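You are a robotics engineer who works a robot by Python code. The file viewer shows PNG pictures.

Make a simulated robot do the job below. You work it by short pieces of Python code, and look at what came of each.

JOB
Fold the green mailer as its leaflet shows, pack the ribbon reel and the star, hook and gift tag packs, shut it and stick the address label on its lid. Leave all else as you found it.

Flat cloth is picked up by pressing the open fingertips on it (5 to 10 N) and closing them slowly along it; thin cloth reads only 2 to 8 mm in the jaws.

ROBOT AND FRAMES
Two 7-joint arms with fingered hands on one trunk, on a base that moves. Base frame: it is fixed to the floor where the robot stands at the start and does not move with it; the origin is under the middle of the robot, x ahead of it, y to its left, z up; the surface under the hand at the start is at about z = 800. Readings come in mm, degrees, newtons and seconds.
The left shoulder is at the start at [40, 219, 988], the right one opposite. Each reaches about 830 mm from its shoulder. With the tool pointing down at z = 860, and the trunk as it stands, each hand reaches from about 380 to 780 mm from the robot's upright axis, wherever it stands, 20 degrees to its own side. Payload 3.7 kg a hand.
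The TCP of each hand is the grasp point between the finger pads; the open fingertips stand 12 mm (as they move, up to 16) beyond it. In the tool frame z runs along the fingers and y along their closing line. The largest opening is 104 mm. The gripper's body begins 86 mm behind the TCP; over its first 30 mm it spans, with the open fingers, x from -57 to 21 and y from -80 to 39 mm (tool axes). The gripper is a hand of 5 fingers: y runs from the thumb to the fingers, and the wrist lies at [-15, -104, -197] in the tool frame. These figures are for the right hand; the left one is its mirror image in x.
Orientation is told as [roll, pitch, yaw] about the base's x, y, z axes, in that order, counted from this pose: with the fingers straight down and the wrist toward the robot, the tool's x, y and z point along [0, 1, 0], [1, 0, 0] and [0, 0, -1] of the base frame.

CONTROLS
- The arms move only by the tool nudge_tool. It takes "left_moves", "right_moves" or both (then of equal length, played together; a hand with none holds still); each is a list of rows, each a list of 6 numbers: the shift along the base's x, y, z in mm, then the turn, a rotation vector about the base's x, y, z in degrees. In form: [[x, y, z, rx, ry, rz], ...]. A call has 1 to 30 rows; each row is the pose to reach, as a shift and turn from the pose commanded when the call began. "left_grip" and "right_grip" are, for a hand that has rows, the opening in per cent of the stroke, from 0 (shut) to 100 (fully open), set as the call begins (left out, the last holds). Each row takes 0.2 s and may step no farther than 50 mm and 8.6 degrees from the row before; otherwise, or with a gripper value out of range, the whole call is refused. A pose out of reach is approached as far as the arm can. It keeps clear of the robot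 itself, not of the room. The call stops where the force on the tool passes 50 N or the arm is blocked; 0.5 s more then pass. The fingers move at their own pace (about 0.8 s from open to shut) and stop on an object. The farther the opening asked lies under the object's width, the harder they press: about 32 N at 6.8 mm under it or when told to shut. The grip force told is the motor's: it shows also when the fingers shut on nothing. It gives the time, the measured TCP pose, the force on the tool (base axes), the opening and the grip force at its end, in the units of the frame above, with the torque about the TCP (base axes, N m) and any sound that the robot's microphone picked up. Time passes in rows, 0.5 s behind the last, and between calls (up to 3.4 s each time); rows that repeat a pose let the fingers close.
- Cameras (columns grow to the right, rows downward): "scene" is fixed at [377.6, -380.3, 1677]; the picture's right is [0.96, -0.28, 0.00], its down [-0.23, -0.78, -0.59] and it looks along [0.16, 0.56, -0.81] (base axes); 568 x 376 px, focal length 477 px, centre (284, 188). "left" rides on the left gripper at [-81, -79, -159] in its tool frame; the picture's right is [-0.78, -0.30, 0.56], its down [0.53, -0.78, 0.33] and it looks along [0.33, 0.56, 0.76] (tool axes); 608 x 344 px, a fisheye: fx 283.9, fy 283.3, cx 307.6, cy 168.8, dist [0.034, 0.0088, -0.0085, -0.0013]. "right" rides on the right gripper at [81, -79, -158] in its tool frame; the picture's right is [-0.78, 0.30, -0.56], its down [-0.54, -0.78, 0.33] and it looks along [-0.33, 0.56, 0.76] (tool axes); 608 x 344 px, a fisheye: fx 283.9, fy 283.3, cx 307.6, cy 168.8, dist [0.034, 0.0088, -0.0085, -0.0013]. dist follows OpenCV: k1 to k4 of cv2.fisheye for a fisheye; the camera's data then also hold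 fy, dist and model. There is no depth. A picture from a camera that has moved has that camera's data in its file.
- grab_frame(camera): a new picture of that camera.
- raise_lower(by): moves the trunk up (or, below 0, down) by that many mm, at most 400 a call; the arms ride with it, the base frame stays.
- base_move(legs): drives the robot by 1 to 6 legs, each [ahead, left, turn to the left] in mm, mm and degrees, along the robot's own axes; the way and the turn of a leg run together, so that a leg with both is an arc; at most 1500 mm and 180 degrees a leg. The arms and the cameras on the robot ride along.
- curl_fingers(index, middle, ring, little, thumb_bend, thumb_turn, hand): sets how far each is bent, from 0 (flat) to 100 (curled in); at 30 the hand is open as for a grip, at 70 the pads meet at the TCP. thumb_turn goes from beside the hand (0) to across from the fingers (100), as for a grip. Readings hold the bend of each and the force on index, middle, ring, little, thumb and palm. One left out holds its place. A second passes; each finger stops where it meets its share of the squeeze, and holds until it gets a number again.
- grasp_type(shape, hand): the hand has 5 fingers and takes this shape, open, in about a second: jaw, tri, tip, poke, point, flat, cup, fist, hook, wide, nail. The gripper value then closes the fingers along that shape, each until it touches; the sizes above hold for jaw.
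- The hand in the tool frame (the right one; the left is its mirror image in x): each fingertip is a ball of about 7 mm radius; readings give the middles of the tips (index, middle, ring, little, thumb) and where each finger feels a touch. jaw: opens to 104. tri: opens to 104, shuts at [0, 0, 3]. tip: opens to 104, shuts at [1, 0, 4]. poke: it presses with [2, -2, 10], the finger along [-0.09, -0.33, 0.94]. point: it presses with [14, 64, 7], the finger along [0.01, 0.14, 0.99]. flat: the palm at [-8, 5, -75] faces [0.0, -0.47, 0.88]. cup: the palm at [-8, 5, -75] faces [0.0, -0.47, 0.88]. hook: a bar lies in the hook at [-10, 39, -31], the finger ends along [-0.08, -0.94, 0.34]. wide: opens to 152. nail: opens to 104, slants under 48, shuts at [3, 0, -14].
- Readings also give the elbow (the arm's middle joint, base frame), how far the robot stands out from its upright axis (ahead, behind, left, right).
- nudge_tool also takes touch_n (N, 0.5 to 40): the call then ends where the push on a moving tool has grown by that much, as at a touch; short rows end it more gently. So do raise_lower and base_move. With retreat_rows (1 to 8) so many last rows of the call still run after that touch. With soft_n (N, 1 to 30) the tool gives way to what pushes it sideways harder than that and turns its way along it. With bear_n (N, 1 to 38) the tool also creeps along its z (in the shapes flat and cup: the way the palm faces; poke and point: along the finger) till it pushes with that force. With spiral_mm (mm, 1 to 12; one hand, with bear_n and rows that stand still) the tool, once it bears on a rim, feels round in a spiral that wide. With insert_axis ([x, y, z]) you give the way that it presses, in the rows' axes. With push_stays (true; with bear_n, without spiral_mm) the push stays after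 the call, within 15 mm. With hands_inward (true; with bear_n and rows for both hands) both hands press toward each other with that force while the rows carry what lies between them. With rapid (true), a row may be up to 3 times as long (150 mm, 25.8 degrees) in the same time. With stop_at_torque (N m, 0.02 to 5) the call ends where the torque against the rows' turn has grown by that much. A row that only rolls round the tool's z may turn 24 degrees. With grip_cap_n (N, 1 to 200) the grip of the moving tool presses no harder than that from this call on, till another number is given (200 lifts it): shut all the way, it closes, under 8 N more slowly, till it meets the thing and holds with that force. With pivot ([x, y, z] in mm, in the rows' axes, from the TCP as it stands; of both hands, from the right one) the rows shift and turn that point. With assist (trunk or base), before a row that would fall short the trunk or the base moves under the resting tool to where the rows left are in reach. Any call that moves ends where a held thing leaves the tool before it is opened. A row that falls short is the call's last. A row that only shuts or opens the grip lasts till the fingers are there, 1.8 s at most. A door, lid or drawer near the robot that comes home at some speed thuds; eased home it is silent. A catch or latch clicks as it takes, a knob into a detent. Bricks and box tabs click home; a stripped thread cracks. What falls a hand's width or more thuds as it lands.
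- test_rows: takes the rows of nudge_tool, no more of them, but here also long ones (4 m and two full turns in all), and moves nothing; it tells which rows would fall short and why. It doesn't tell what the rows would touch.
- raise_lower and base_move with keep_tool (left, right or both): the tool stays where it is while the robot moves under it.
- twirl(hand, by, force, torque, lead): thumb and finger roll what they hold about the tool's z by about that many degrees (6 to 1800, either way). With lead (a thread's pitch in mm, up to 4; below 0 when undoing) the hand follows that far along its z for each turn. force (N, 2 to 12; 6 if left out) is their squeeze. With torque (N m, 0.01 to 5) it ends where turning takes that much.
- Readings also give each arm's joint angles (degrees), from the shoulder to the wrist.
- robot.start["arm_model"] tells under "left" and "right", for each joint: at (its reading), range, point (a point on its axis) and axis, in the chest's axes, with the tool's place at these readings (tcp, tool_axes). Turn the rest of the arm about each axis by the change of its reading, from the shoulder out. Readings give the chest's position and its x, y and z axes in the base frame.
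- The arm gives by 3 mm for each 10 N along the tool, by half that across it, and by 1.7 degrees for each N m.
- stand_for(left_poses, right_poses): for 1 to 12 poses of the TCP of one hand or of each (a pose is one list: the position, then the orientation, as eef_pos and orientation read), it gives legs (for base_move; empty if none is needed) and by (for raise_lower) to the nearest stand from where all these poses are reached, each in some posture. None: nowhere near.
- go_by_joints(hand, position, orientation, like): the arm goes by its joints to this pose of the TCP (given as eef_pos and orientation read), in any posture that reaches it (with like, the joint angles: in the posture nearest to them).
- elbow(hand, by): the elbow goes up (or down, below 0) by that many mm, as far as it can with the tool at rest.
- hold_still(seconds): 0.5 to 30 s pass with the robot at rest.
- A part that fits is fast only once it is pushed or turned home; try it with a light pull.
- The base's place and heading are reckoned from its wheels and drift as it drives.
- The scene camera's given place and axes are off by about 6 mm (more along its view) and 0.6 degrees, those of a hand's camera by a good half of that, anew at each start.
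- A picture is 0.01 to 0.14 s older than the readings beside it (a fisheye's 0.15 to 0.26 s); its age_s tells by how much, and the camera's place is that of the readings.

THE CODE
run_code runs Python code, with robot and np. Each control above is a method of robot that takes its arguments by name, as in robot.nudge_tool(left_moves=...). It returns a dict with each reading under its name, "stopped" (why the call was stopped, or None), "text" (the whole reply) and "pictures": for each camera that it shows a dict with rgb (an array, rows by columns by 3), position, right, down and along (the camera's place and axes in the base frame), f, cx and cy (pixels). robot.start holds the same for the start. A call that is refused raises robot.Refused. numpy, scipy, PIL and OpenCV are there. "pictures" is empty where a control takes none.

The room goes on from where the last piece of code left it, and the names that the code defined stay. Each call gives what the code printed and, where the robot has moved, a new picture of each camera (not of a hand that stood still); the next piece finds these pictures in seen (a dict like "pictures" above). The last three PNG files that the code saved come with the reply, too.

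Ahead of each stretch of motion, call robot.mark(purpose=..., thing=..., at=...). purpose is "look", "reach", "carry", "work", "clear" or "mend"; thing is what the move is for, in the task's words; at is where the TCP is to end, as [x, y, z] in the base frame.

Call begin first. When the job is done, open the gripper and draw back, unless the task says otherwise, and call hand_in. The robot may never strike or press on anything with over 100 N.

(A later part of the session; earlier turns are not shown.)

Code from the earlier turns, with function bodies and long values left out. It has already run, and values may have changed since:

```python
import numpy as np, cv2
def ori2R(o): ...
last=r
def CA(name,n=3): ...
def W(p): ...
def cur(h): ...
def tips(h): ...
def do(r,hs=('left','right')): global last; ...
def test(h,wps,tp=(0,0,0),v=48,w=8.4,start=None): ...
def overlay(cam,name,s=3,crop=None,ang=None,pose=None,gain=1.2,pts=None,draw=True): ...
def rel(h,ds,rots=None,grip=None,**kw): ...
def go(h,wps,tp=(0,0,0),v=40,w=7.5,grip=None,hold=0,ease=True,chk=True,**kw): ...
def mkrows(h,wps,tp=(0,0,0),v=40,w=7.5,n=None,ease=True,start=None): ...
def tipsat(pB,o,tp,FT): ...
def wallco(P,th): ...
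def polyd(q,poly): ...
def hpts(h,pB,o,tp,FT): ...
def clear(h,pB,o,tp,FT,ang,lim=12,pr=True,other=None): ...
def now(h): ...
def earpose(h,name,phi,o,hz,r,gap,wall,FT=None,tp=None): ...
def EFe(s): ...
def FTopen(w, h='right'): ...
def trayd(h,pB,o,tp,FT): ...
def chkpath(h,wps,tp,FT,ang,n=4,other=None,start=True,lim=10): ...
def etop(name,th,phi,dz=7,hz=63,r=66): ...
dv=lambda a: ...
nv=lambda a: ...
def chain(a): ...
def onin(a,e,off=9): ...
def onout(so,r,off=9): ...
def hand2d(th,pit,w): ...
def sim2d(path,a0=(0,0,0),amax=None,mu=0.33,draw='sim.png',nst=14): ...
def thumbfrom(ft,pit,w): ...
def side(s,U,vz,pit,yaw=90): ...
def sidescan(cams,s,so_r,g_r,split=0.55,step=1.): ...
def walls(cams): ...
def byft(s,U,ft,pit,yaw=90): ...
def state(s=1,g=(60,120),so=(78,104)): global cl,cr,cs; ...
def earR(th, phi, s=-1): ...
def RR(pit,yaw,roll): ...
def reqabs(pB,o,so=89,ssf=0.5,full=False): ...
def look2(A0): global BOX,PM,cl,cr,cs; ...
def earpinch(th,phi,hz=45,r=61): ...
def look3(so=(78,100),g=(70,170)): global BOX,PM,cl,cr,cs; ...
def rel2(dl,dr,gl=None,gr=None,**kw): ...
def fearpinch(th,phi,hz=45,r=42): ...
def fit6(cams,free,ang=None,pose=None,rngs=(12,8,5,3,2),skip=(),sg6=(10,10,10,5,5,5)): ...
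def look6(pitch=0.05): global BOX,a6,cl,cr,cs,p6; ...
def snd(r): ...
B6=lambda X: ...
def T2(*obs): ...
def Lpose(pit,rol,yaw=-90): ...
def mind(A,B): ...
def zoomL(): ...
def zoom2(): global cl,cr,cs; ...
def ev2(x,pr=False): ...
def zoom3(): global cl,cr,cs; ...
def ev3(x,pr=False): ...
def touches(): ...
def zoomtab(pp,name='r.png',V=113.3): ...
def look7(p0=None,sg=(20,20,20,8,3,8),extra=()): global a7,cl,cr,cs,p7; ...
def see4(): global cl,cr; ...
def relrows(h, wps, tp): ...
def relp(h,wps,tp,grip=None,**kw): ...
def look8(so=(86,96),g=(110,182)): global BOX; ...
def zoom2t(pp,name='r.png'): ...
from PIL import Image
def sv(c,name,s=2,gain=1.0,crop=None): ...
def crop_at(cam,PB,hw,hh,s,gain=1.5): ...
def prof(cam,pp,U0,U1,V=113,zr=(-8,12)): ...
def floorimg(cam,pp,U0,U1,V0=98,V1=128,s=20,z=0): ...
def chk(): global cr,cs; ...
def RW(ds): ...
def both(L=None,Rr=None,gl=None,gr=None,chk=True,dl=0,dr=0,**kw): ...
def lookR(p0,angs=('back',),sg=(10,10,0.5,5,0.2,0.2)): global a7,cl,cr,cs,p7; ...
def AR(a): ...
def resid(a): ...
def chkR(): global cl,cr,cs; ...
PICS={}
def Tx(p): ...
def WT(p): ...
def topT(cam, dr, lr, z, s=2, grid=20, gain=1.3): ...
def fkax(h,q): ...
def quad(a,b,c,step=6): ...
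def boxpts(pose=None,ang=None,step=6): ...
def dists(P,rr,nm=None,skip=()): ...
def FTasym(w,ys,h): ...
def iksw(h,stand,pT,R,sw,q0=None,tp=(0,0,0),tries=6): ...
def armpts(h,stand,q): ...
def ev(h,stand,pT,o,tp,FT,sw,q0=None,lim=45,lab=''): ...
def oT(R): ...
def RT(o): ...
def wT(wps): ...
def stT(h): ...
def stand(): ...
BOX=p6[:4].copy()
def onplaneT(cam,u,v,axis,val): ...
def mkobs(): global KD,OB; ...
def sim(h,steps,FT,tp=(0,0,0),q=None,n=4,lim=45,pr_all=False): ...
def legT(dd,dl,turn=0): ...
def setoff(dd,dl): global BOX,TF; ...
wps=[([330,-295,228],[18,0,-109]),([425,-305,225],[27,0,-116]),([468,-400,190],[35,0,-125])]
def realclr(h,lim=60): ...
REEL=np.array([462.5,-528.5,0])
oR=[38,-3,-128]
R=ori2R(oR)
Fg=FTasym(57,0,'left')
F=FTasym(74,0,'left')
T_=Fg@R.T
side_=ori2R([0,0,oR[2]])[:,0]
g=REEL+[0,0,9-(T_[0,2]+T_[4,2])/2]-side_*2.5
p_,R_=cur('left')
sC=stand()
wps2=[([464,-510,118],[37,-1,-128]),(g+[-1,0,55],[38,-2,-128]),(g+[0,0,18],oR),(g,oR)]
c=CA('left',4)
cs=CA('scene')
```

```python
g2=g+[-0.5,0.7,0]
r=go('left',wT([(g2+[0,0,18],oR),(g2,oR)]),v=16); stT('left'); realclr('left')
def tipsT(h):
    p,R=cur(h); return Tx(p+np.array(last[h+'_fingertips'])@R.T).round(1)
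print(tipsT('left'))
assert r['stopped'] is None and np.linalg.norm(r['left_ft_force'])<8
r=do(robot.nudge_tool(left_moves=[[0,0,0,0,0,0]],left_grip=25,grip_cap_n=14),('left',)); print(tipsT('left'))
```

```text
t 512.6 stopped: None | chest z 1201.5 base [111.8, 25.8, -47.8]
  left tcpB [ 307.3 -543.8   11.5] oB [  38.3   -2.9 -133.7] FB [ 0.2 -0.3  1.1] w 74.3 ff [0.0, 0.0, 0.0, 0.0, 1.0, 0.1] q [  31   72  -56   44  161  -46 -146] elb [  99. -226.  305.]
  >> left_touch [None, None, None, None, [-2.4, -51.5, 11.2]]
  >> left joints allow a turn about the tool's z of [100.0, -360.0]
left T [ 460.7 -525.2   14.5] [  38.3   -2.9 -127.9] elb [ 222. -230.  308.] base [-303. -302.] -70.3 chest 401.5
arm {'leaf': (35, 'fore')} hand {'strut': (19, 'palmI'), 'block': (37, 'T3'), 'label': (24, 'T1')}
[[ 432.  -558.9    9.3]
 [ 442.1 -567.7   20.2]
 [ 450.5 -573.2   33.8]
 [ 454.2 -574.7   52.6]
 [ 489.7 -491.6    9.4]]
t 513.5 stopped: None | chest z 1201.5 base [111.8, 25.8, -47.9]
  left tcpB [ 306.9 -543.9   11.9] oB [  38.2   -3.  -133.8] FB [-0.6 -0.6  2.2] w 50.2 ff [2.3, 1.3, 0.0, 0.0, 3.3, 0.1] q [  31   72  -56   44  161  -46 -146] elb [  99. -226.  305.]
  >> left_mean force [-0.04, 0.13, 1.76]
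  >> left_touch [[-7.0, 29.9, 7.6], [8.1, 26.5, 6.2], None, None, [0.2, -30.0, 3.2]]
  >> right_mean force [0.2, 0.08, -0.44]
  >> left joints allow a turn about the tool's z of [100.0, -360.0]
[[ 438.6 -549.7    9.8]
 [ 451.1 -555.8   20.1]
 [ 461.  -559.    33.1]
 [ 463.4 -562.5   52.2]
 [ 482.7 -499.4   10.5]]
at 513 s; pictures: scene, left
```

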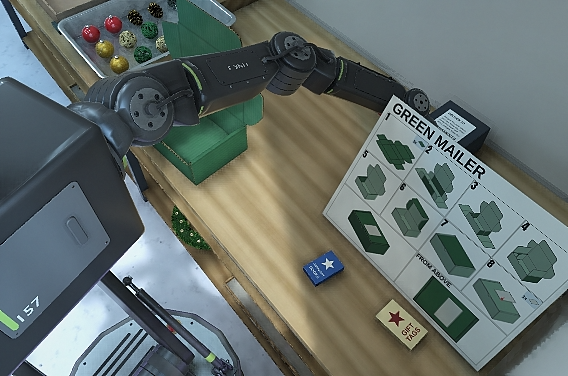

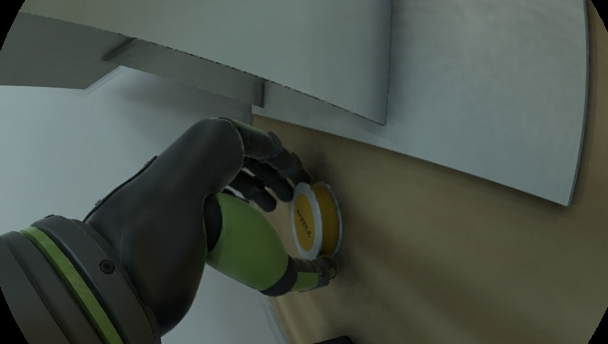

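```python
robot.mark(purpose='carry',thing='ribbon reel',at=W([10,-50,14]).round().tolist())
r=go('left',wT([(g2+[0,0,12],oR),(g2+[0,1,58],[38,-2,-128])]),v=16); stT('left'); print(tipsT('left'))
Fh=np.array(last['left_fingertips']); sC=stand(); p_,R_=cur('left'); print(Tx(W([10,-50,0])))
out=[([464,-505,122],[37,-1,-128]),([468,-400,190],[35,0,-125]),([425,-305,225],[28,0,-116]),([330,-295,228],[24,0,-105])]
qo=sim('left',[(sC,Tx(p_),oT(R_))]+[(sC,p,o) for p,o in out],Fh,n=4)
for hd in(-70.4,-55,-40):
  sD=(sC[0],sC[1],hd,400)
  for yaw in(-120,-80,-40,0,40):
    print('--',hd,yaw)
    P2=np.array([215,-290,215]); Pp=Tx(W([15,-45,0]))
    st=[(sC,*out[-1]),(sD,P2,[30,0,(-105+yaw)/2 if yaw<0 else -50]),(sD,[125,-200,170],[36,0,yaw*0.8-21]),(sD,Pp+[0,0,115],[38,-3,yaw]),(sD,Pp+[0,0,14],[38,-3,yaw])]
    import io,contextlib
    buf=io.StringIO()
    with contextlib.redirect_stdout(buf): sim('left',st,Fh,q=qo,n=5,lim=30)
    print('\n'.join(buf.getvalue().split('\n')[1:4]))
```

```text
t 514.9 stopped: None | chest z 1198.5 base [111.8, 25.8, -47.9]
  left tcpB [ 306.4 -543.4   67.3] oB [  37.9   -2.  -133.4] FB [-0.2  0.7 -0.3] w 44.4 ff [9.3, 5.3, 0.0, 0.0, 12.1, 0.0] q [  23   79  -42   56  149  -44 -133] elb [ 104. -202.  336.]
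  >> left_touch [[-6.0, 28.0, 4.1], [7.7, 27.7, 10.1], None, None, [0.1, -27.3, 3.3]]
  >> left joints allow a turn about the tool's z of [100.0, -360.0]
left T [ 459.7 -524.9   70.3] [  37.9   -2.  -127.6] elb [ 224. -206.  340.] base [-303. -302.] -70.4 chest 398.5
[[ 437.9 -548.9   64. ]
 [ 451.4 -553.8   75.3]
 [ 462.6 -556.9   87.1]
 [ 465.2 -561.1  107. ]
 [ 481.3 -501.6   67.1]]
[115.3 -63.8   3. ]
[ 464 -505  122] [  37   -1 -128] q [  23   87  -43   60  150  -47 -129] e0 D548 elb [ 224 -185  376] {'leafA': (30, 'fore')}
[ 468 -400  190] [  35    0 -125] q [  43  105  -70   68  164  -52 -133] e0 D529 elb [ 198 -126  451] {'leafH': (29, 'palmI')}
[ 425 -305  225] [  28    0 -116] q [  49  122  -80   81  164  -53 -123] e0 D490 elb [144 -67 500] {'leafH': (25, 'palmI')}
[ 330 -295  228] [  24    0 -105] q [  48  138  -83  109  164  -35 -112] e0 D386 elb [ 75 -36 552] {}
-- -70.4 -120
[ 125 -200  170] [  36    0 -117] q [ 133  147  -85  135  104 -115  -63] e112 D270 elb [ 33 -25 229] {}
[120 -58 118] [  38   -3 -120] q [  67  147 -132   90  164  -75 -172] e129 D461 elb [ 10  25 489] {'boxA': (-44, 'wr')}
[120 -58  17] [  38   -3 -120] q [  78  147 -144   90  164  -59 -172] e74 D460 elb [  3  38 439] {'boxA': (-42, 'wr'), 'boxH': (-17, 'cam')}
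-- -70.4 -80
[ 125 -200  170] [ 36   0 -85] q [ 134  147  -85  144   87 -115  -32] e115 D228 elb [ 35 -29 225] {}
[120 -58 118] [ 38  -3 -80] q [  36  147 -147  126   65   47  -40] e150 D313 elb [ 32 -46 600] {}
[120 -58  17] [ 38  -3 -80] q [  58  147 -147  119   56   24  -33] e68 D347 elb [ 11  12 523] {'boxH': (2, 'I3')}
-- -70.4 -40
[ 125 -200  170] [ 36   0 -53] q [  31  142 -145  144  -90  -62  132] e68 D228 elb [ 65 -67 600] {}
[120 -58 118] [ 38  -3 -40] q [   6   96 -147  142  -52 -115  140] e54 D236 elb [ 209 -142  421] {}
[120 -58  17] [ 38  -3 -40] q [ -34   81  -93  128  -39 -111  137] e2 D302 elb [ 196 -124  345] {'boxA': (4, 'up'), 'boxH': (-4, 'palmI')}
-- -70.4 0
[ 125 -200  170] [ 36   0 -21] q [-16 136 -43 144  67 -61 102] e97 D228 elb [ 158 -259  608] {}
[120 -58 118] [38 -3  0] q [  61  147 -146  144  -14  -72  104] e95 D228 elb [ 11  18 511] {}
[120 -58  17] [38 -3  0] q [  82  147 -147  139    2  -78   86] e38 D254 elb [  2  40 422] {'boxH': (-9, 'palmI')}
-- -70.4 40
[ 125 -200  170] [36  0 11] q [ -5 119 -39 144  78 -93 123] e61 D228 elb [ 194 -195  541] {}
[120 -58 118] [38 -3 40] q [-18 125 -76 144  51 -59 155] e43 D230 elb [ 192 -226  557] {'boxH': (13, 'I1')}
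[120 -58  17] [38 -3 40] q [-19 102 -70 130  49 -70 156] e0 D297 elb [ 221 -180  443] {'boxH': (-11, 'T1')}
-- -55 -120
[ 125 -200  170] [  36    0 -117] q [  57  147 -105  140  164  -25 -153] e10 D247 elb [-70  77 537] {}
[120 -58 118] [  38   -3 -120] q [  67  147 -122  108  164  -58 -172] e24 D390 elb [-86  96 490] {}
[120 -58  17] [  38   -3 -120] q [  87  147 -137  101  153  -52 -172] e18 D419 elb [-98 109 400] {'boxH': (-17, 'cam')}
-- -55 -80
[ 125 -200  170] [ 36   0 -85] q [  59  147 -109  144  164   -6 -133] e43 D228 elb [-74  81 527] {}
[120 -58 118] [ 38  -3 -80] q [  40  140 -139  131   71   49  -56] e41 D288 elb [-18  47 570] {}
[120 -58  17] [ 38  -3 -80] q [  74  147 -147  120   48   22  -42] e16 D339 elb [-98 104 455] {'boxH': (2, 'I3')}
-- -55 -40
[ 125 -200  170] [ 36   0 -53] q [ -6 136 -94 144 101  58 -34] e88 D228 elb [101 -91 617] {}
[120 -58 118] [ 38  -3 -40] q [ -22  107 -102  144  123  102  -52] e77 D228 elb [167 -53 474] {}
[120 -58  17] [ 38  -3 -40] q [-17  92 -92 135 139  98 -63] e13 D272 elb [158 -24 391] {'boxH': (-4, 'palmI')}
-- -55 0
[ 125 -200  170] [ 36   0 -21] q [-16 147 -60 144 164  27 -30] e109 D228 elb [  99 -167  645] {}
[120 -58 118] [38 -3  0] q [-66 147 -59 144 164  57  12] e103 D228 elb [ 190 -297  497] {}
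[120 -58  17] [38 -3  0] q [  55  100 -147  141  164   94  -53] e60 D244 elb [131   9 413] {'boxH': (-9, 'palmI')}
-- -55 40
[ 125 -200  170] [36  0 11] q [-25 147 -61 144 164  27   1] e129 D228 elb [ 119 -196  631] {}
[120 -58 118] [38 -3 40] q [-57 147 -65 144 164  36  39] e120 D228 elb [ 180 -281  533] {'boxH': (13, 'I1')}
[120 -58  17] [38 -3 40] q [-66 147 -50 129 164  13  51] e80 D300 elb [ 190 -300  495] {'boxH': (-11, 'T1'), 'boxA': (19, 'wr')}
-- -40 -120
[ 125 -200  170] [  36    0 -117] q [  50  127  -87  141  150  -17 -133] e0 D242 elb [-62 129 512] {}
[120 -58 118] [  38   -3 -120] q [  73  136 -114  117  156  -49 -162] e0 D354 elb [-142  152  458] {}
[120 -58  17] [  38   -3 -120] q [  88  128 -137  106  156  -44 -172] e0 D401 elb [-108  156  392] {'boxH': (-17, 'cam')}
-- -40 -80
[ 125 -200  170] [ 36   0 -85] q [ 14 130 -70 144  99  22 -55] e40 D228 elb [  3  59 588] {}
[120 -58 118] [ 38  -3 -80] q [   8  126 -102  137   90   54  -65] e32 D262 elb [ 20  64 567] {}
[120 -58  17] [ 38  -3 -80] q [  11  104 -105  124   98   58  -75] e0 D322 elb [ 58  89 457] {'boxH': (2, 'I3')}
-- -40 -40
[ 125 -200  170] [ 36   0 -53] q [-17 147 -35 144 164  25 -59] e78 D228 elb [ 56 -80 645] {}
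[120 -58 118] [ 38  -3 -40] q [-59 125 -55 144 132  99 -48] e79 D228 elb [156 -49 478] {}
[120 -58  17] [ 38  -3 -40] q [-66  99 -25 137 145  88 -78] e27 D260 elb [106  51 402] {'boxH': (-4, 'palmI')}
-- -40 0
[ 125 -200  170] [ 36   0 -21] q [-21 147 -39 144 164  32 -35] e108 D228 elb [ 70 -90 637] {}
[120 -58 118] [38 -3  0] q [-48 147 -51 144 164  58 -11] e105 D228 elb [ 141 -147  564] {}
[120 -58  17] [38 -3  0] q [ -44   45    0  136  160  101 -123] e71 D264 elb [-96 102 226] {'boxH': (-9, 'palmI')}
-- -40 40
[ 125 -200  170] [36  0 11] q [-23 147 -44 144 164  30  -7] e145 D228 elb [ 74 -93 634] {}
[120 -58 118] [38 -3 40] q [-43 147 -58 144 164  41  21] e141 D228 elb [ 128 -134  583] {'boxH': (13, 'I1')}
[120 -58  17] [38 -3 40] q [-65 147 -40 125 164  20  40] e114 D319 elb [ 171 -175  499] {'boxH': (-11, 'T1')}
at 515 s; pictures: scene, left
```

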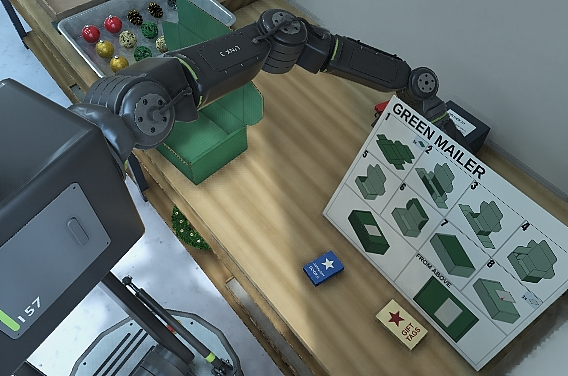

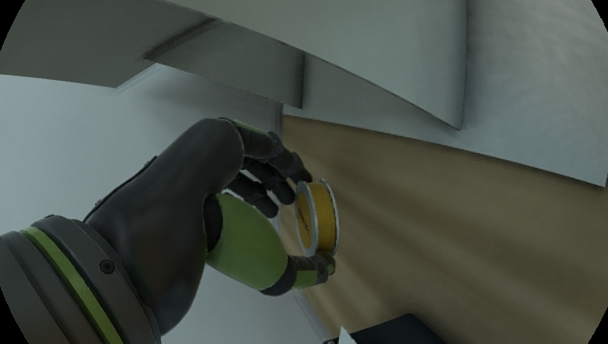

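```python
out=[([464,-505,122],[36,-1,-125]),([466,-400,190],[30,0,-116]),([425,-305,222],[24,0,-108]),([330,-297,222],[22,0,-102]),([255,-305,215],[24,0,-100])]
sE=(sC[0]-90,sC[1],sC[2],400); sP=(sC[0]-140,sC[1]+246,sC[2],400); Pp=Tx(W([36,-50,0])); print(Pp); oP=[36,-2,-92]
st=[(sC,Tx(p_),oT(R_))]+[(sC,p,o) for p,o in out]+[(sE,np.array(out[-1][0])-[90,0,0],out[-1][1]),(sP,np.array(out[-1][0])+[-140,246,0],out[-1][1]),(sP,Pp+[-8,0,110],[32,-1,-95]),(sP,Pp+[0,0,50],oP),(sP,Pp+[0,0,14],oP)]
qo=sim('left',st,Fh,n=5,lim=45)
test('left',wT(out))
```

```text
[141.2 -61.2   3. ]
[ 464 -505  122] [  36   -1 -125] q [  23   88  -43   62  150  -43 -125] e0 D542 elb [ 224 -183  381] {'leafA': (29, 'fore')}
[ 466 -400  190] [  30    0 -116] q [  33  107  -64   72  164  -46 -121] e0 D518 elb [ 196 -131  469] {}
[ 425 -305  222] [  24    0 -108] q [  45  123  -78   83  164  -48 -114] e0 D483 elb [143 -72 511] {'leafH': (27, 'palmI')}
[ 330 -297  222] [  22    0 -102] q [  46  138  -82  110  164  -33 -108] e0 D385 elb [ 80 -41 555] {}
[ 255 -305  215] [  24    0 -100] q [  47  147  -86  129  163  -20 -107] e0 D300 elb [ 35 -29 575] {}
[ 165 -305  215] [  24    0 -100] q [  47  147  -86  129  162  -20 -107] e0 D300 elb [-54 -28 576] {}
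[115 -59 215] [  24    0 -100] q [  47  147  -86  129  162  -20 -107] e0 D300 elb [-104  218  576] {}
[133 -61 113] [ 32  -1 -95] q [  63  134 -111  128  154    3 -117] e0 D306 elb [-58 237 488] {}
[141 -61  53] [ 36  -2 -92] q [  81  130 -130  122  146   12 -120] e0 D329 elb [-50 247 418] {'boxH': (14, 'M2')}
[141 -61  17] [ 36  -2 -92] q [  91  130 -140  118  142   11 -120] e0 D351 elb [-50 246 382] {'boxH': (1, 'I3')}
every row is in reach
left fingertips at the last pose, as now bent (base frame): [[632.0, 203.0, 1008.0], [647.0, 211.0, 1015.0], [659.0, 217.0, 1025.0], [668.0, 217.0, 1043.0], [625.0, 267.0, 1012.0]]
at 515 s; pictures: scene
```

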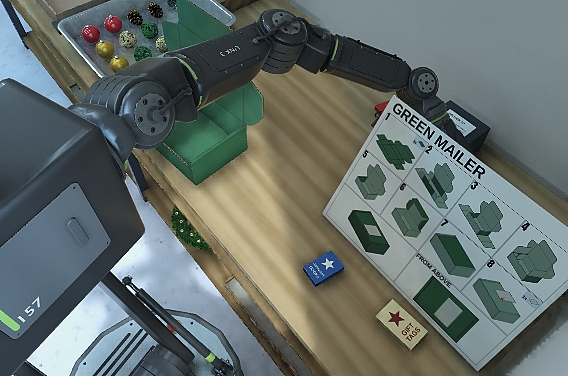

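```python
out=[([464,-505,122],[36,-1,-125]),([466,-400,190],[30,0,-116]),([425,-302,222],[24,0,-108]),([305,-300,218],[23,0,-101])]
r=go('left',wT(out),v=38); stT('left'); realclr('left'); snd(r)
assert r['stopped'] is None and r['left_gripper_width']>35
r=do(robot.base_move(legs=[legT(-140,0),legT(-50,240)]),('left',)); stT('left'); snd(r)
cl=CA('left',4); cs=CA('scene'); 
a7,p7=fit6([cl],['back'],pose=np.r_[BOX,0,0],rngs=(16,12,8,5,3,2),skip=('ebL','efL','siL','ssL','front','efR','ebR','siR','ssR'),sg6=(15,15,0.05,4,0.02,0.02)); print(p7,BOX,a7['back'])
overlay(cl,'l.png',s=2,gain=1.8,pose=p7)
```

```text
t 518.3 stopped: None | chest z 1200.9 base [111.8, 25.8, -47.9]
  left tcpB [ 174.2 -304.1  215.5] oB [  22.9   -0.2 -107. ] FB [ 0.4 -0.2 -0.5] w 44.4 ff [9.8, 5.2, 0.0, 0.0, 12.8, 0.1] q [ 62 140 -85 117 138 -35 -86] elb [-40.  18. 507.]
  >> left_touch [[-5.5, 28.3, 4.4], [7.5, 27.1, 9.5], None, None, [-0.8, -26.7, 3.5]]
  >> left joints allow a turn about the tool's z of [160.0, -80.0]
left T [ 304.2 -300.1  218.5] [  22.9   -0.2 -101.2] elb [ 59.  -2. 510.] base [-303. -302.] -70.4 chest 400.9000000000001
arm {} hand {'leaf': (49, 'L3')}
SOUND: [] []
t 521.7 stopped: None | chest z 1199.7 base [-149.5, 172.9, -47.8]
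  left tcpB [ 11.9 -50.3 214.7] oB [  23.1   -0.2 -107. ] FB [ 0.6 -0.3 -0.8] w 44.4 ff [10.7, 5.6, 0.0, 0.0, 13.0, 0.1] q [ 63 140 -86 117 137 -34 -86] elb [-205.  270.  506.]
  >> left_touch [[-7.1, 28.2, 3.9], [7.4, 26.9, 9.8], None, None, [-0.4, -27.0, 4.1]]
left T [117.2 -63.8 217.7] [  23.1   -0.2 -101.2] elb [-131.  233.  509.] base [-488.  -66.] -70.3 chest 399.70000000000005
SOUND: [] []
n [34] med 0.3 [371.6 443.  803.   28.7  -0.    0. ] {'back': 86.0}
[371.6 443.  803.   28.7  -0.    0. ] [374.8 445.  803.   28.3] 86.01176205396415
at 522 s; pictures: scene, right, left, l.png
```

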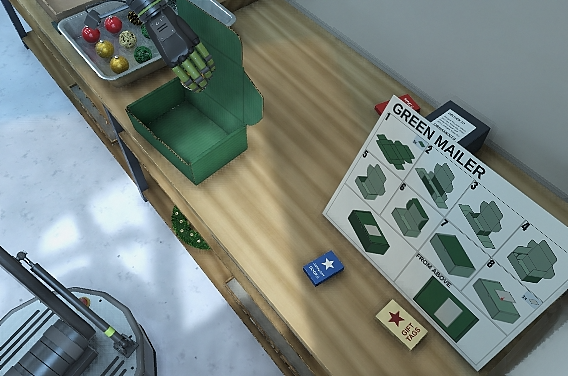

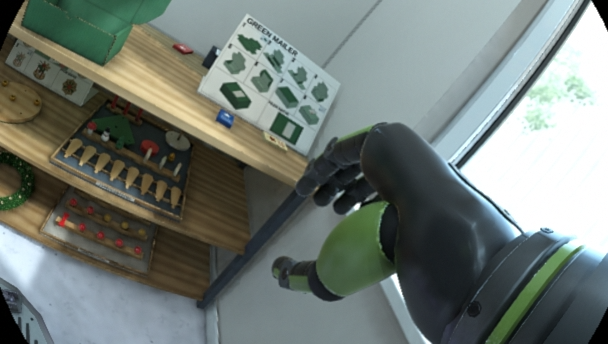

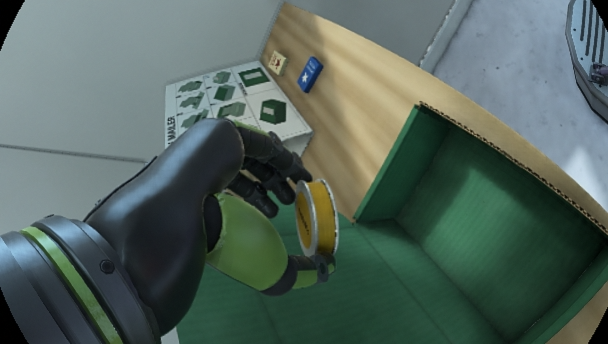

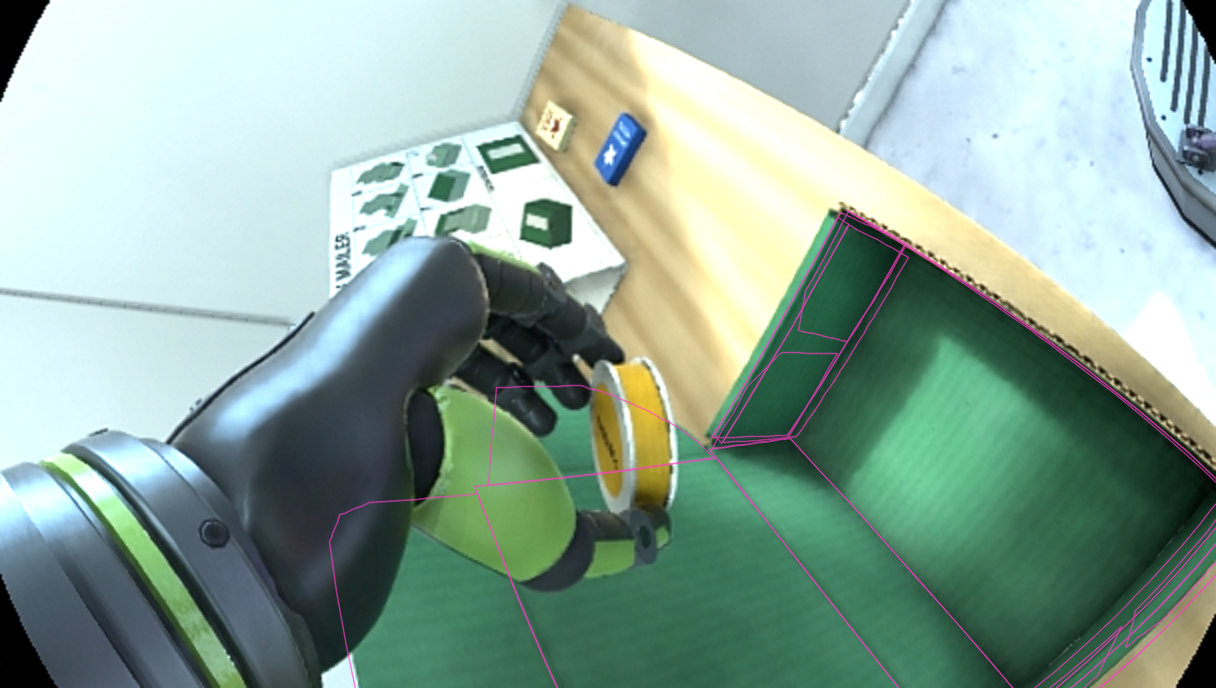

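```python
setoff(2.5,13.5); BOX=p7[:4].copy(); mkobs()
oP=[38,-3,-98]; Pb=np.array([33,-48,0.])
wp=[(Pb+[-12,0,125],[33,-1,-101]),(Pb+[-2,0,60],oP),(Pb+[0,0,24],oP)]
chkpath('left',wp+[(Pb+[0,0,14],oP)],(0,0,0),FTasym(66,0,'left'),{},lim=20); test('left',wp+[(Pb+[0,0,10],oP)])
r=go('left',wp,v=32); print(tips('left').round())
r=rel('left',[(0,0,-4),(0,0,-8),(0,0,-12)],touch_n=2); print(tips('left').round())
```

```text
[ 21 -48 125] [  33   -1 -101] {}
[ 31 -48  60] [ 38  -3 -98] {'ssR': (9, 'M2', 'out', [24, -223]), 'siR': (7, 'M2', 'out', [24, -202]), 'ebR': (16, 'M2', 'in', [154, -178]), 'soR': (18, 'M2', 'in', [24, -201])}
[ 33 -48  24] [ 38  -3 -98] {'ebR': (13, 'R2', 'in', [151, -167]), 'soR': (17, 'R2', 'in', [35, -198]), 'ssR': (8, 'R2', 'in', [35, -222]), 'siR': (5, 'R2', 'out', [35, -206]), 'efR': (19, 'I1', 'in', [-138, -192]), 'front': (11, 'cam', 'out', [-173, 56]), 'base': (12, 'I3', 'in', [25, -88]), 'table': (15, 'I3')}
[ 33 -48  14] [ 38  -3 -98] {'base': (2, 'I3', 'in', [25, -88]), 'front': (7, 'cam', 'out', [-163, 56]), 'efR': (19, 'I1', 'in', [-127, -192]), 'ebR': (13, 'R2', 'in', [130, -164]), 'soR': (17, 'R2', 'in', [36, -177]), 'ssR': (10, 'R1', 'in', [21, -225]), 'siR': (5, 'R2', 'out', [36, -226]), 'table': (5, 'I3')}
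every row is in reach
left fingertips at the last pose, as now bent (base frame): [[433.0, 385.0, 808.0], [444.0, 394.0, 818.0], [452.0, 402.0, 831.0], [457.0, 403.0, 850.0], [414.0, 447.0, 809.0]]
t 523.5 stopped: None | chest z 1203.3 base [-149.4, 172.9, -47.8]
  left tcpB [ 34.4 -48.   24.1] oB [ 37.8  -2.9 -98. ] FB [ 0.2  0.1 -0.2] w 44.5 ff [10.8, 5.4, 0.0, 0.0, 12.9, 0.0] q [  91  129 -136  111  120    6  -97] elb [-163.  266.  382.]
  >> left_touch [[-4.7, 27.8, 4.4], [7.1, 27.4, 9.5], None, None, [0.0, -27.4, 3.4]]
  >> left joints allow a turn about the tool's z of [230.0, -40.0]
[[ 29. -79.  19.]
 [ 41. -77.  29.]
 [ 53. -74.  41.]
 [ 57. -76.  61.]
 [ 40. -17.  21.]]
t 524.7 stopped: stopped in row 3 (left hand): the force on the tool changed by as much as was asked; the commanded pose now lies on the row's line, as far along as the tool got | chest z 1203.3 base [-149.4, 172.9, -47.8]
  left tcpB [ 32.9 -48.5  16.8] oB [ 37.8  -2.9 -98. ] FB [-0.3  1.   0.3] w 44.7 ff [9.8, 8.0, 0.0, 0.0, 12.7, 0.0] q [  94  130 -138  110  118    6  -96] elb [-165.  268.  373.]
  >> left_touch [[-4.9, 27.4, 4.3], [7.1, 27.8, 9.5], None, None, [1.4, -26.6, 3.0]]
  >> left joints allow a turn about the tool's z of [230.0, -30.0]
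  >> stopped in row 3 (left hand) the force on the tool changed by as much as was asked; the commanded pose now lies on the row's line, as far along as the tool got
[[ 27. -80.  12.]
 [ 40. -78.  22.]
 [ 51. -75.  34.]
 [ 56. -77.  54.]
 [ 40. -18.  13.]]
at 525 s; pictures: scene, left
```

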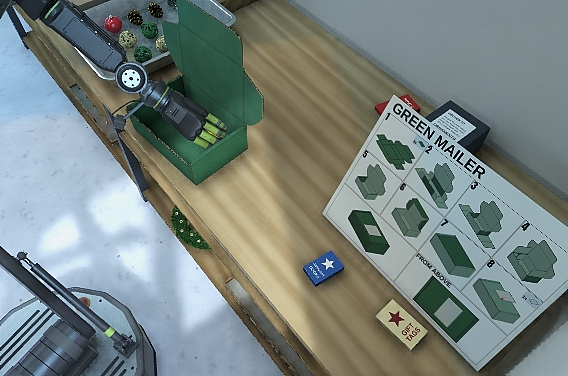

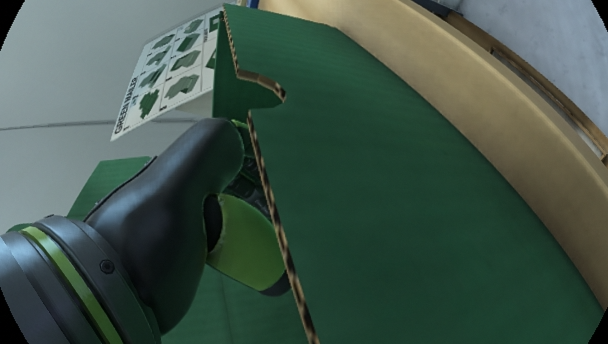

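```python
robot.mark(purpose='clear',thing='ribbon reel',at=WT([115,-35,215]).round().tolist())
rows=mkrows('left',[(Pb+[-1,1,45],oP),(Pb+[-12,8,125],[33,-1,-102])]+wT([([112,-35,215],[24,0,-101])]),v=42)
r=both(rows,None,gl=41,dl=1); snd(r); stT('left')
cl=CA('left',4); sv(cl,'l.png',2,1.8)
sP=stand(); sE=(sP[0]+50,sP[1]-236,sP[2],400); sS=(-255,sE[1],sP[2],400); p_,R_=cur('left'); P0=Tx(p_); Fs=FTasym(76,0,'left')
for roll,dd in((35,548),(28,545)):
  G=np.array([dd,-264+(568-dd)*0.231,14]); oS=[roll,-2,-103]
  st=[(sP,P0,oT(R_)),(sE,P0+[50,-236,0],oT(R_)),(sS,P0+[sS[0]-sP[0],-236,0],oT(R_)),(sS,[470,-262,160],[30,0,-103]),(sS,G+[-5,0,70],oS),(sS,G,oS)]
  q=sim('left',st,Fs,n=5)
```

```text
t 527.4 stopped: None | chest z 1201.9 base [-149.4, 172.9, -47.8]
  left tcpB [ 10.7 -18.6 212.2] oB [  24.     0.  -107.2] FB [-0.5 -0.9  0.5] w 64.1 ff [0.0, 0.0, 0.0, 0.1, 0.1, 0.1] q [ 68 144 -90 118 135 -38 -89] elb [-224.  293.  488.]
  >> left joints allow a turn about the tool's z of [170.0, -10.0]
SOUND: [] []
left T [112.8 -32.6 215.2] [  24.    0. -101.] elb [-154.  252.  492.] base [-485.  -65.] -70.3 chest 401.9000000000001
[ 163 -269  215] [  24    0 -101] q [ 68 144 -90 117 136 -38 -89] e0 D353 elb [-104   17  492] {}
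[ 343 -269  215] [  24    0 -101] q [ 68 144 -90 117 136 -38 -89] e0 D353 elb [ 77  17 492] {}
[ 470 -262  160] [  30    0 -103] q [  82  126 -101   88  137  -43 -107] e0 D468 elb [158 -15 420] {}
[ 543 -259   84] [  35   -2 -103] q [ 109  115 -126   61  147  -46 -128] e0 D546 elb [202 -63 351] {'boxA': (-2, 'elb')}
[ 548 -259   14] [  35   -2 -103] q [ 135  116 -147   48  144  -48 -135] e0 D574 elb [208 -92 297] {'boxA': (-46, 'up')}
[ 163 -269  215] [  24    0 -101] q [ 68 144 -90 117 136 -38 -89] e0 D353 elb [-104   17  492] {}
[ 343 -269  215] [  24    0 -101] q [ 68 144 -90 117 136 -38 -89] e0 D353 elb [ 77  17 492] {}
[ 470 -262  160] [  30    0 -103] q [  82  126 -101   88  137  -43 -107] e0 D468 elb [158 -15 420] {}
[ 540 -259   84] [  28   -2 -103] q [ 105  110 -127   55  150  -52 -124] e0 D559 elb [218 -80 365] {'boxA': (12, 'up')}
[ 545 -259   14] [  28   -2 -103] q [ 144  115 -147   41  131  -58 -126] e0 D585 elb [ 217 -111  289] {'boxA': (-47, 'up')}
at 527 s; pictures: scene, left, l.png
```

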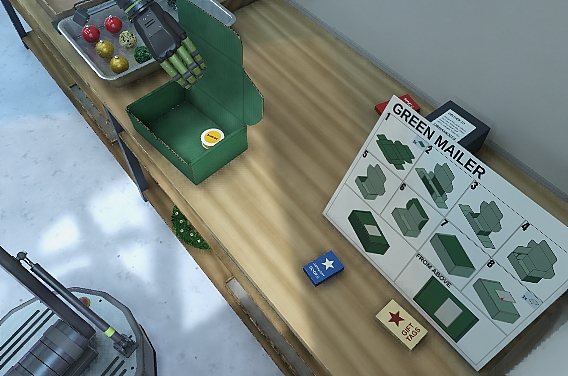

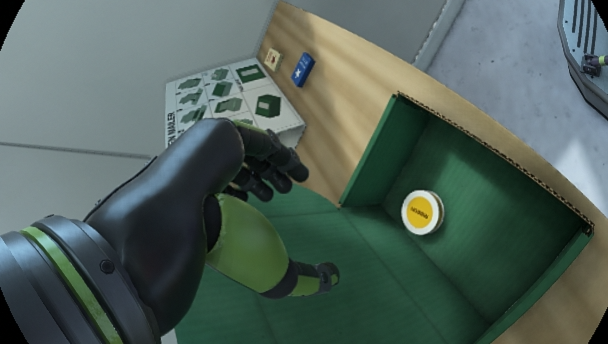

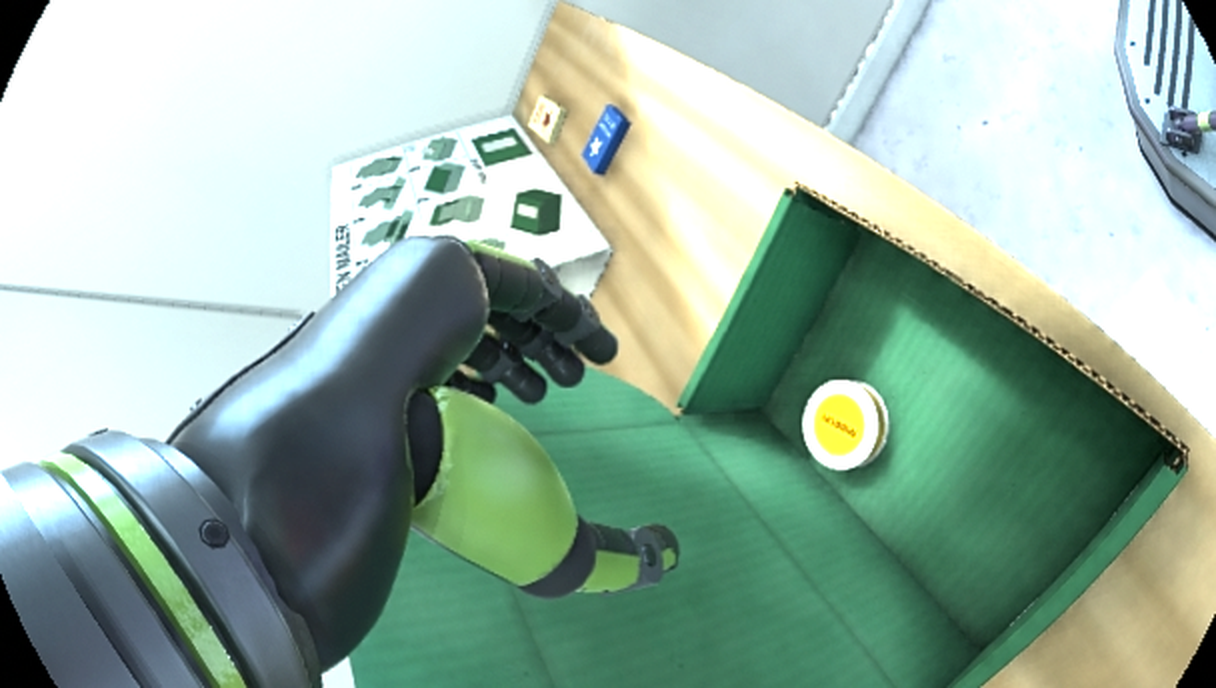

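```python
import datetime, inspect
c=robot.grab_frame(camera='scene')
print(c.keys())
```

```text
dict_keys(['stopped', 'text', 'taken', 'pictures'])
at 527 s; pictures: none, as the robot has not moved
```

```python
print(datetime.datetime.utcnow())
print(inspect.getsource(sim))
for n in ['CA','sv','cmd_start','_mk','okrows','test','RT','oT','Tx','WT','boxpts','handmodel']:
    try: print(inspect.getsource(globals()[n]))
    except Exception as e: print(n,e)
sc=c['pictures']['scene']
sv(sc,'s.png',2.2,1.2)
```

```text
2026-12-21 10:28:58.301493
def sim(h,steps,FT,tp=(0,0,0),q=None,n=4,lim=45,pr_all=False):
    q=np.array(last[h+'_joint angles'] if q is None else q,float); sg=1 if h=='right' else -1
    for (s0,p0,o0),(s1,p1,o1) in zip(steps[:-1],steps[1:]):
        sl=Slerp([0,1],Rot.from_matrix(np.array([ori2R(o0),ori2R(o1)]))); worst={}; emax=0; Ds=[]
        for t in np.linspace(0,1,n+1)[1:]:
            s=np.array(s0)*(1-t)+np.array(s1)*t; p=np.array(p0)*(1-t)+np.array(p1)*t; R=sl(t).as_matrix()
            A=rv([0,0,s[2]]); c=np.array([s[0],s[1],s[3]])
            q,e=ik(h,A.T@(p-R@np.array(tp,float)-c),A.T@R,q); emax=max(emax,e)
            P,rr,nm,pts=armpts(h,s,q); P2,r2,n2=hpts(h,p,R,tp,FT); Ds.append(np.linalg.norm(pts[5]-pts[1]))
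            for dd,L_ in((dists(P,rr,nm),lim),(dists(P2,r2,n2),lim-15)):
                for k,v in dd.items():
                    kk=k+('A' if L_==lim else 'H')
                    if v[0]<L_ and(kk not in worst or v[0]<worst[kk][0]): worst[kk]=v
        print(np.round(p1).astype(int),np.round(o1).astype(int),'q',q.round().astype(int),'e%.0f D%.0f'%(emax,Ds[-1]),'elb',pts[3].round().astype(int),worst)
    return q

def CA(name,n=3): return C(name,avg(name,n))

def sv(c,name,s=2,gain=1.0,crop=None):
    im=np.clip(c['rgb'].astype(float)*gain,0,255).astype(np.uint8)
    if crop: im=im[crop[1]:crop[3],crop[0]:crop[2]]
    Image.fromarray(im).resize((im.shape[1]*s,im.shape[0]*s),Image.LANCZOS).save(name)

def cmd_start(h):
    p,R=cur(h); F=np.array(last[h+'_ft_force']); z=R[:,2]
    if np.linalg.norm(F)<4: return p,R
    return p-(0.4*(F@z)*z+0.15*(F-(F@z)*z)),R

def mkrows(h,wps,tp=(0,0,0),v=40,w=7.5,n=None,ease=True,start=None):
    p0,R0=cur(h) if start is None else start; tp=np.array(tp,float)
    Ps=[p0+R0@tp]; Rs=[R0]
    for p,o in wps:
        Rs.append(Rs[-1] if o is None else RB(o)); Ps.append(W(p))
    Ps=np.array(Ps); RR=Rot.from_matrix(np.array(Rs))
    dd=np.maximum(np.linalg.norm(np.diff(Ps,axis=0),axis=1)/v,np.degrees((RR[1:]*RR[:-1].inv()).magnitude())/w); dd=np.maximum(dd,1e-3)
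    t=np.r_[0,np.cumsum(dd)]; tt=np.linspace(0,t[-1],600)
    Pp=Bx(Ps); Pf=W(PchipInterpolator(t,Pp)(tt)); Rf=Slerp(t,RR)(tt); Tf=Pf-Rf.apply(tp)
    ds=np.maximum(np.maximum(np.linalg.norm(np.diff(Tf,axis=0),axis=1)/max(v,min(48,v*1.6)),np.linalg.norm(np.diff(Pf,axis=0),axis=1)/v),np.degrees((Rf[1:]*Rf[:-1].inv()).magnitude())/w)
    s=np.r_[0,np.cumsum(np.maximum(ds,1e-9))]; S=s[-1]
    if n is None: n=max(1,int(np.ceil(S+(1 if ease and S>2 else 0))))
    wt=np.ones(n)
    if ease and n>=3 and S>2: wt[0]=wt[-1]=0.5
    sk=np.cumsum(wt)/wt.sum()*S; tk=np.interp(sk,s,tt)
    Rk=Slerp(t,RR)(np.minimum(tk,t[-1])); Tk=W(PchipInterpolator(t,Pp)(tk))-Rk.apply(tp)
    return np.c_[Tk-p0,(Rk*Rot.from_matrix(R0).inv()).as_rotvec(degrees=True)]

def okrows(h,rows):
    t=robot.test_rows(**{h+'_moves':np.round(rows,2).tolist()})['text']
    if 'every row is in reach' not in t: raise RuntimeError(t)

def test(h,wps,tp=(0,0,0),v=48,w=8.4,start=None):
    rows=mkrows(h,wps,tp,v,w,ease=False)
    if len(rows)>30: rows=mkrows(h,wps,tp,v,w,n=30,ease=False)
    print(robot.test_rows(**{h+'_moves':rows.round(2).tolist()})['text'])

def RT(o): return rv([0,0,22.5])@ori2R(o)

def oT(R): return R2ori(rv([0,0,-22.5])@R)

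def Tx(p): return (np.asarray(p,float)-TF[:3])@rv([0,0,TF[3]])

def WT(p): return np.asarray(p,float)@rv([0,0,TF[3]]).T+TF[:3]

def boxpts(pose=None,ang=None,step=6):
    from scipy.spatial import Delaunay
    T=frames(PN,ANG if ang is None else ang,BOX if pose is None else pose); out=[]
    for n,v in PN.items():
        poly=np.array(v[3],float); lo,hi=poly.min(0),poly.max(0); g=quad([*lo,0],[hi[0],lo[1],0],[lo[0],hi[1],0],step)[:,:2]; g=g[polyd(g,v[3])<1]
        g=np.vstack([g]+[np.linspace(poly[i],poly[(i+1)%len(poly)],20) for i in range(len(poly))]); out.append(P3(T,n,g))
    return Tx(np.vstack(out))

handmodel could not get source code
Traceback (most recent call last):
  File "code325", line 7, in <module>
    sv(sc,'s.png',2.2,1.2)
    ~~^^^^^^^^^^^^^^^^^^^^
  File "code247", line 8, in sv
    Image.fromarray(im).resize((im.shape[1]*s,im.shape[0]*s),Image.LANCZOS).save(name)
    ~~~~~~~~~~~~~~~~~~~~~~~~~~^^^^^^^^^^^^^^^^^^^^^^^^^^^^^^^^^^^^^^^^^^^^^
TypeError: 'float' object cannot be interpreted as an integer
at 527 s; pictures: none, as the robot has not moved
```

```python
sc=CA('scene',3); sv(sc,'s.png',3,1.15)
lc=CA('left',2); sv(lc,'l.png',2,1.1)
print(stand()); stT('left'); stT('right')
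```

```text
(np.float64(-485.56648441322454), np.float64(-66.79532471660052), np.float64(-70.36543988518406), np.float64(401.9000000000001))
left T [112.8 -32.6 215.2] [  24.    0. -101.] elb [-154.  252.  492.] base [-485.  -65.] -70.3 chest 401.9000000000001
right T [-463.8 -455.8  189.4] [ -0.  -34.9 -10.4] elb [-911. -299.  223.] base [-485.  -65.] -70.3 chest 401.9000000000001
at 527 s; pictures: s.png, l.png
```

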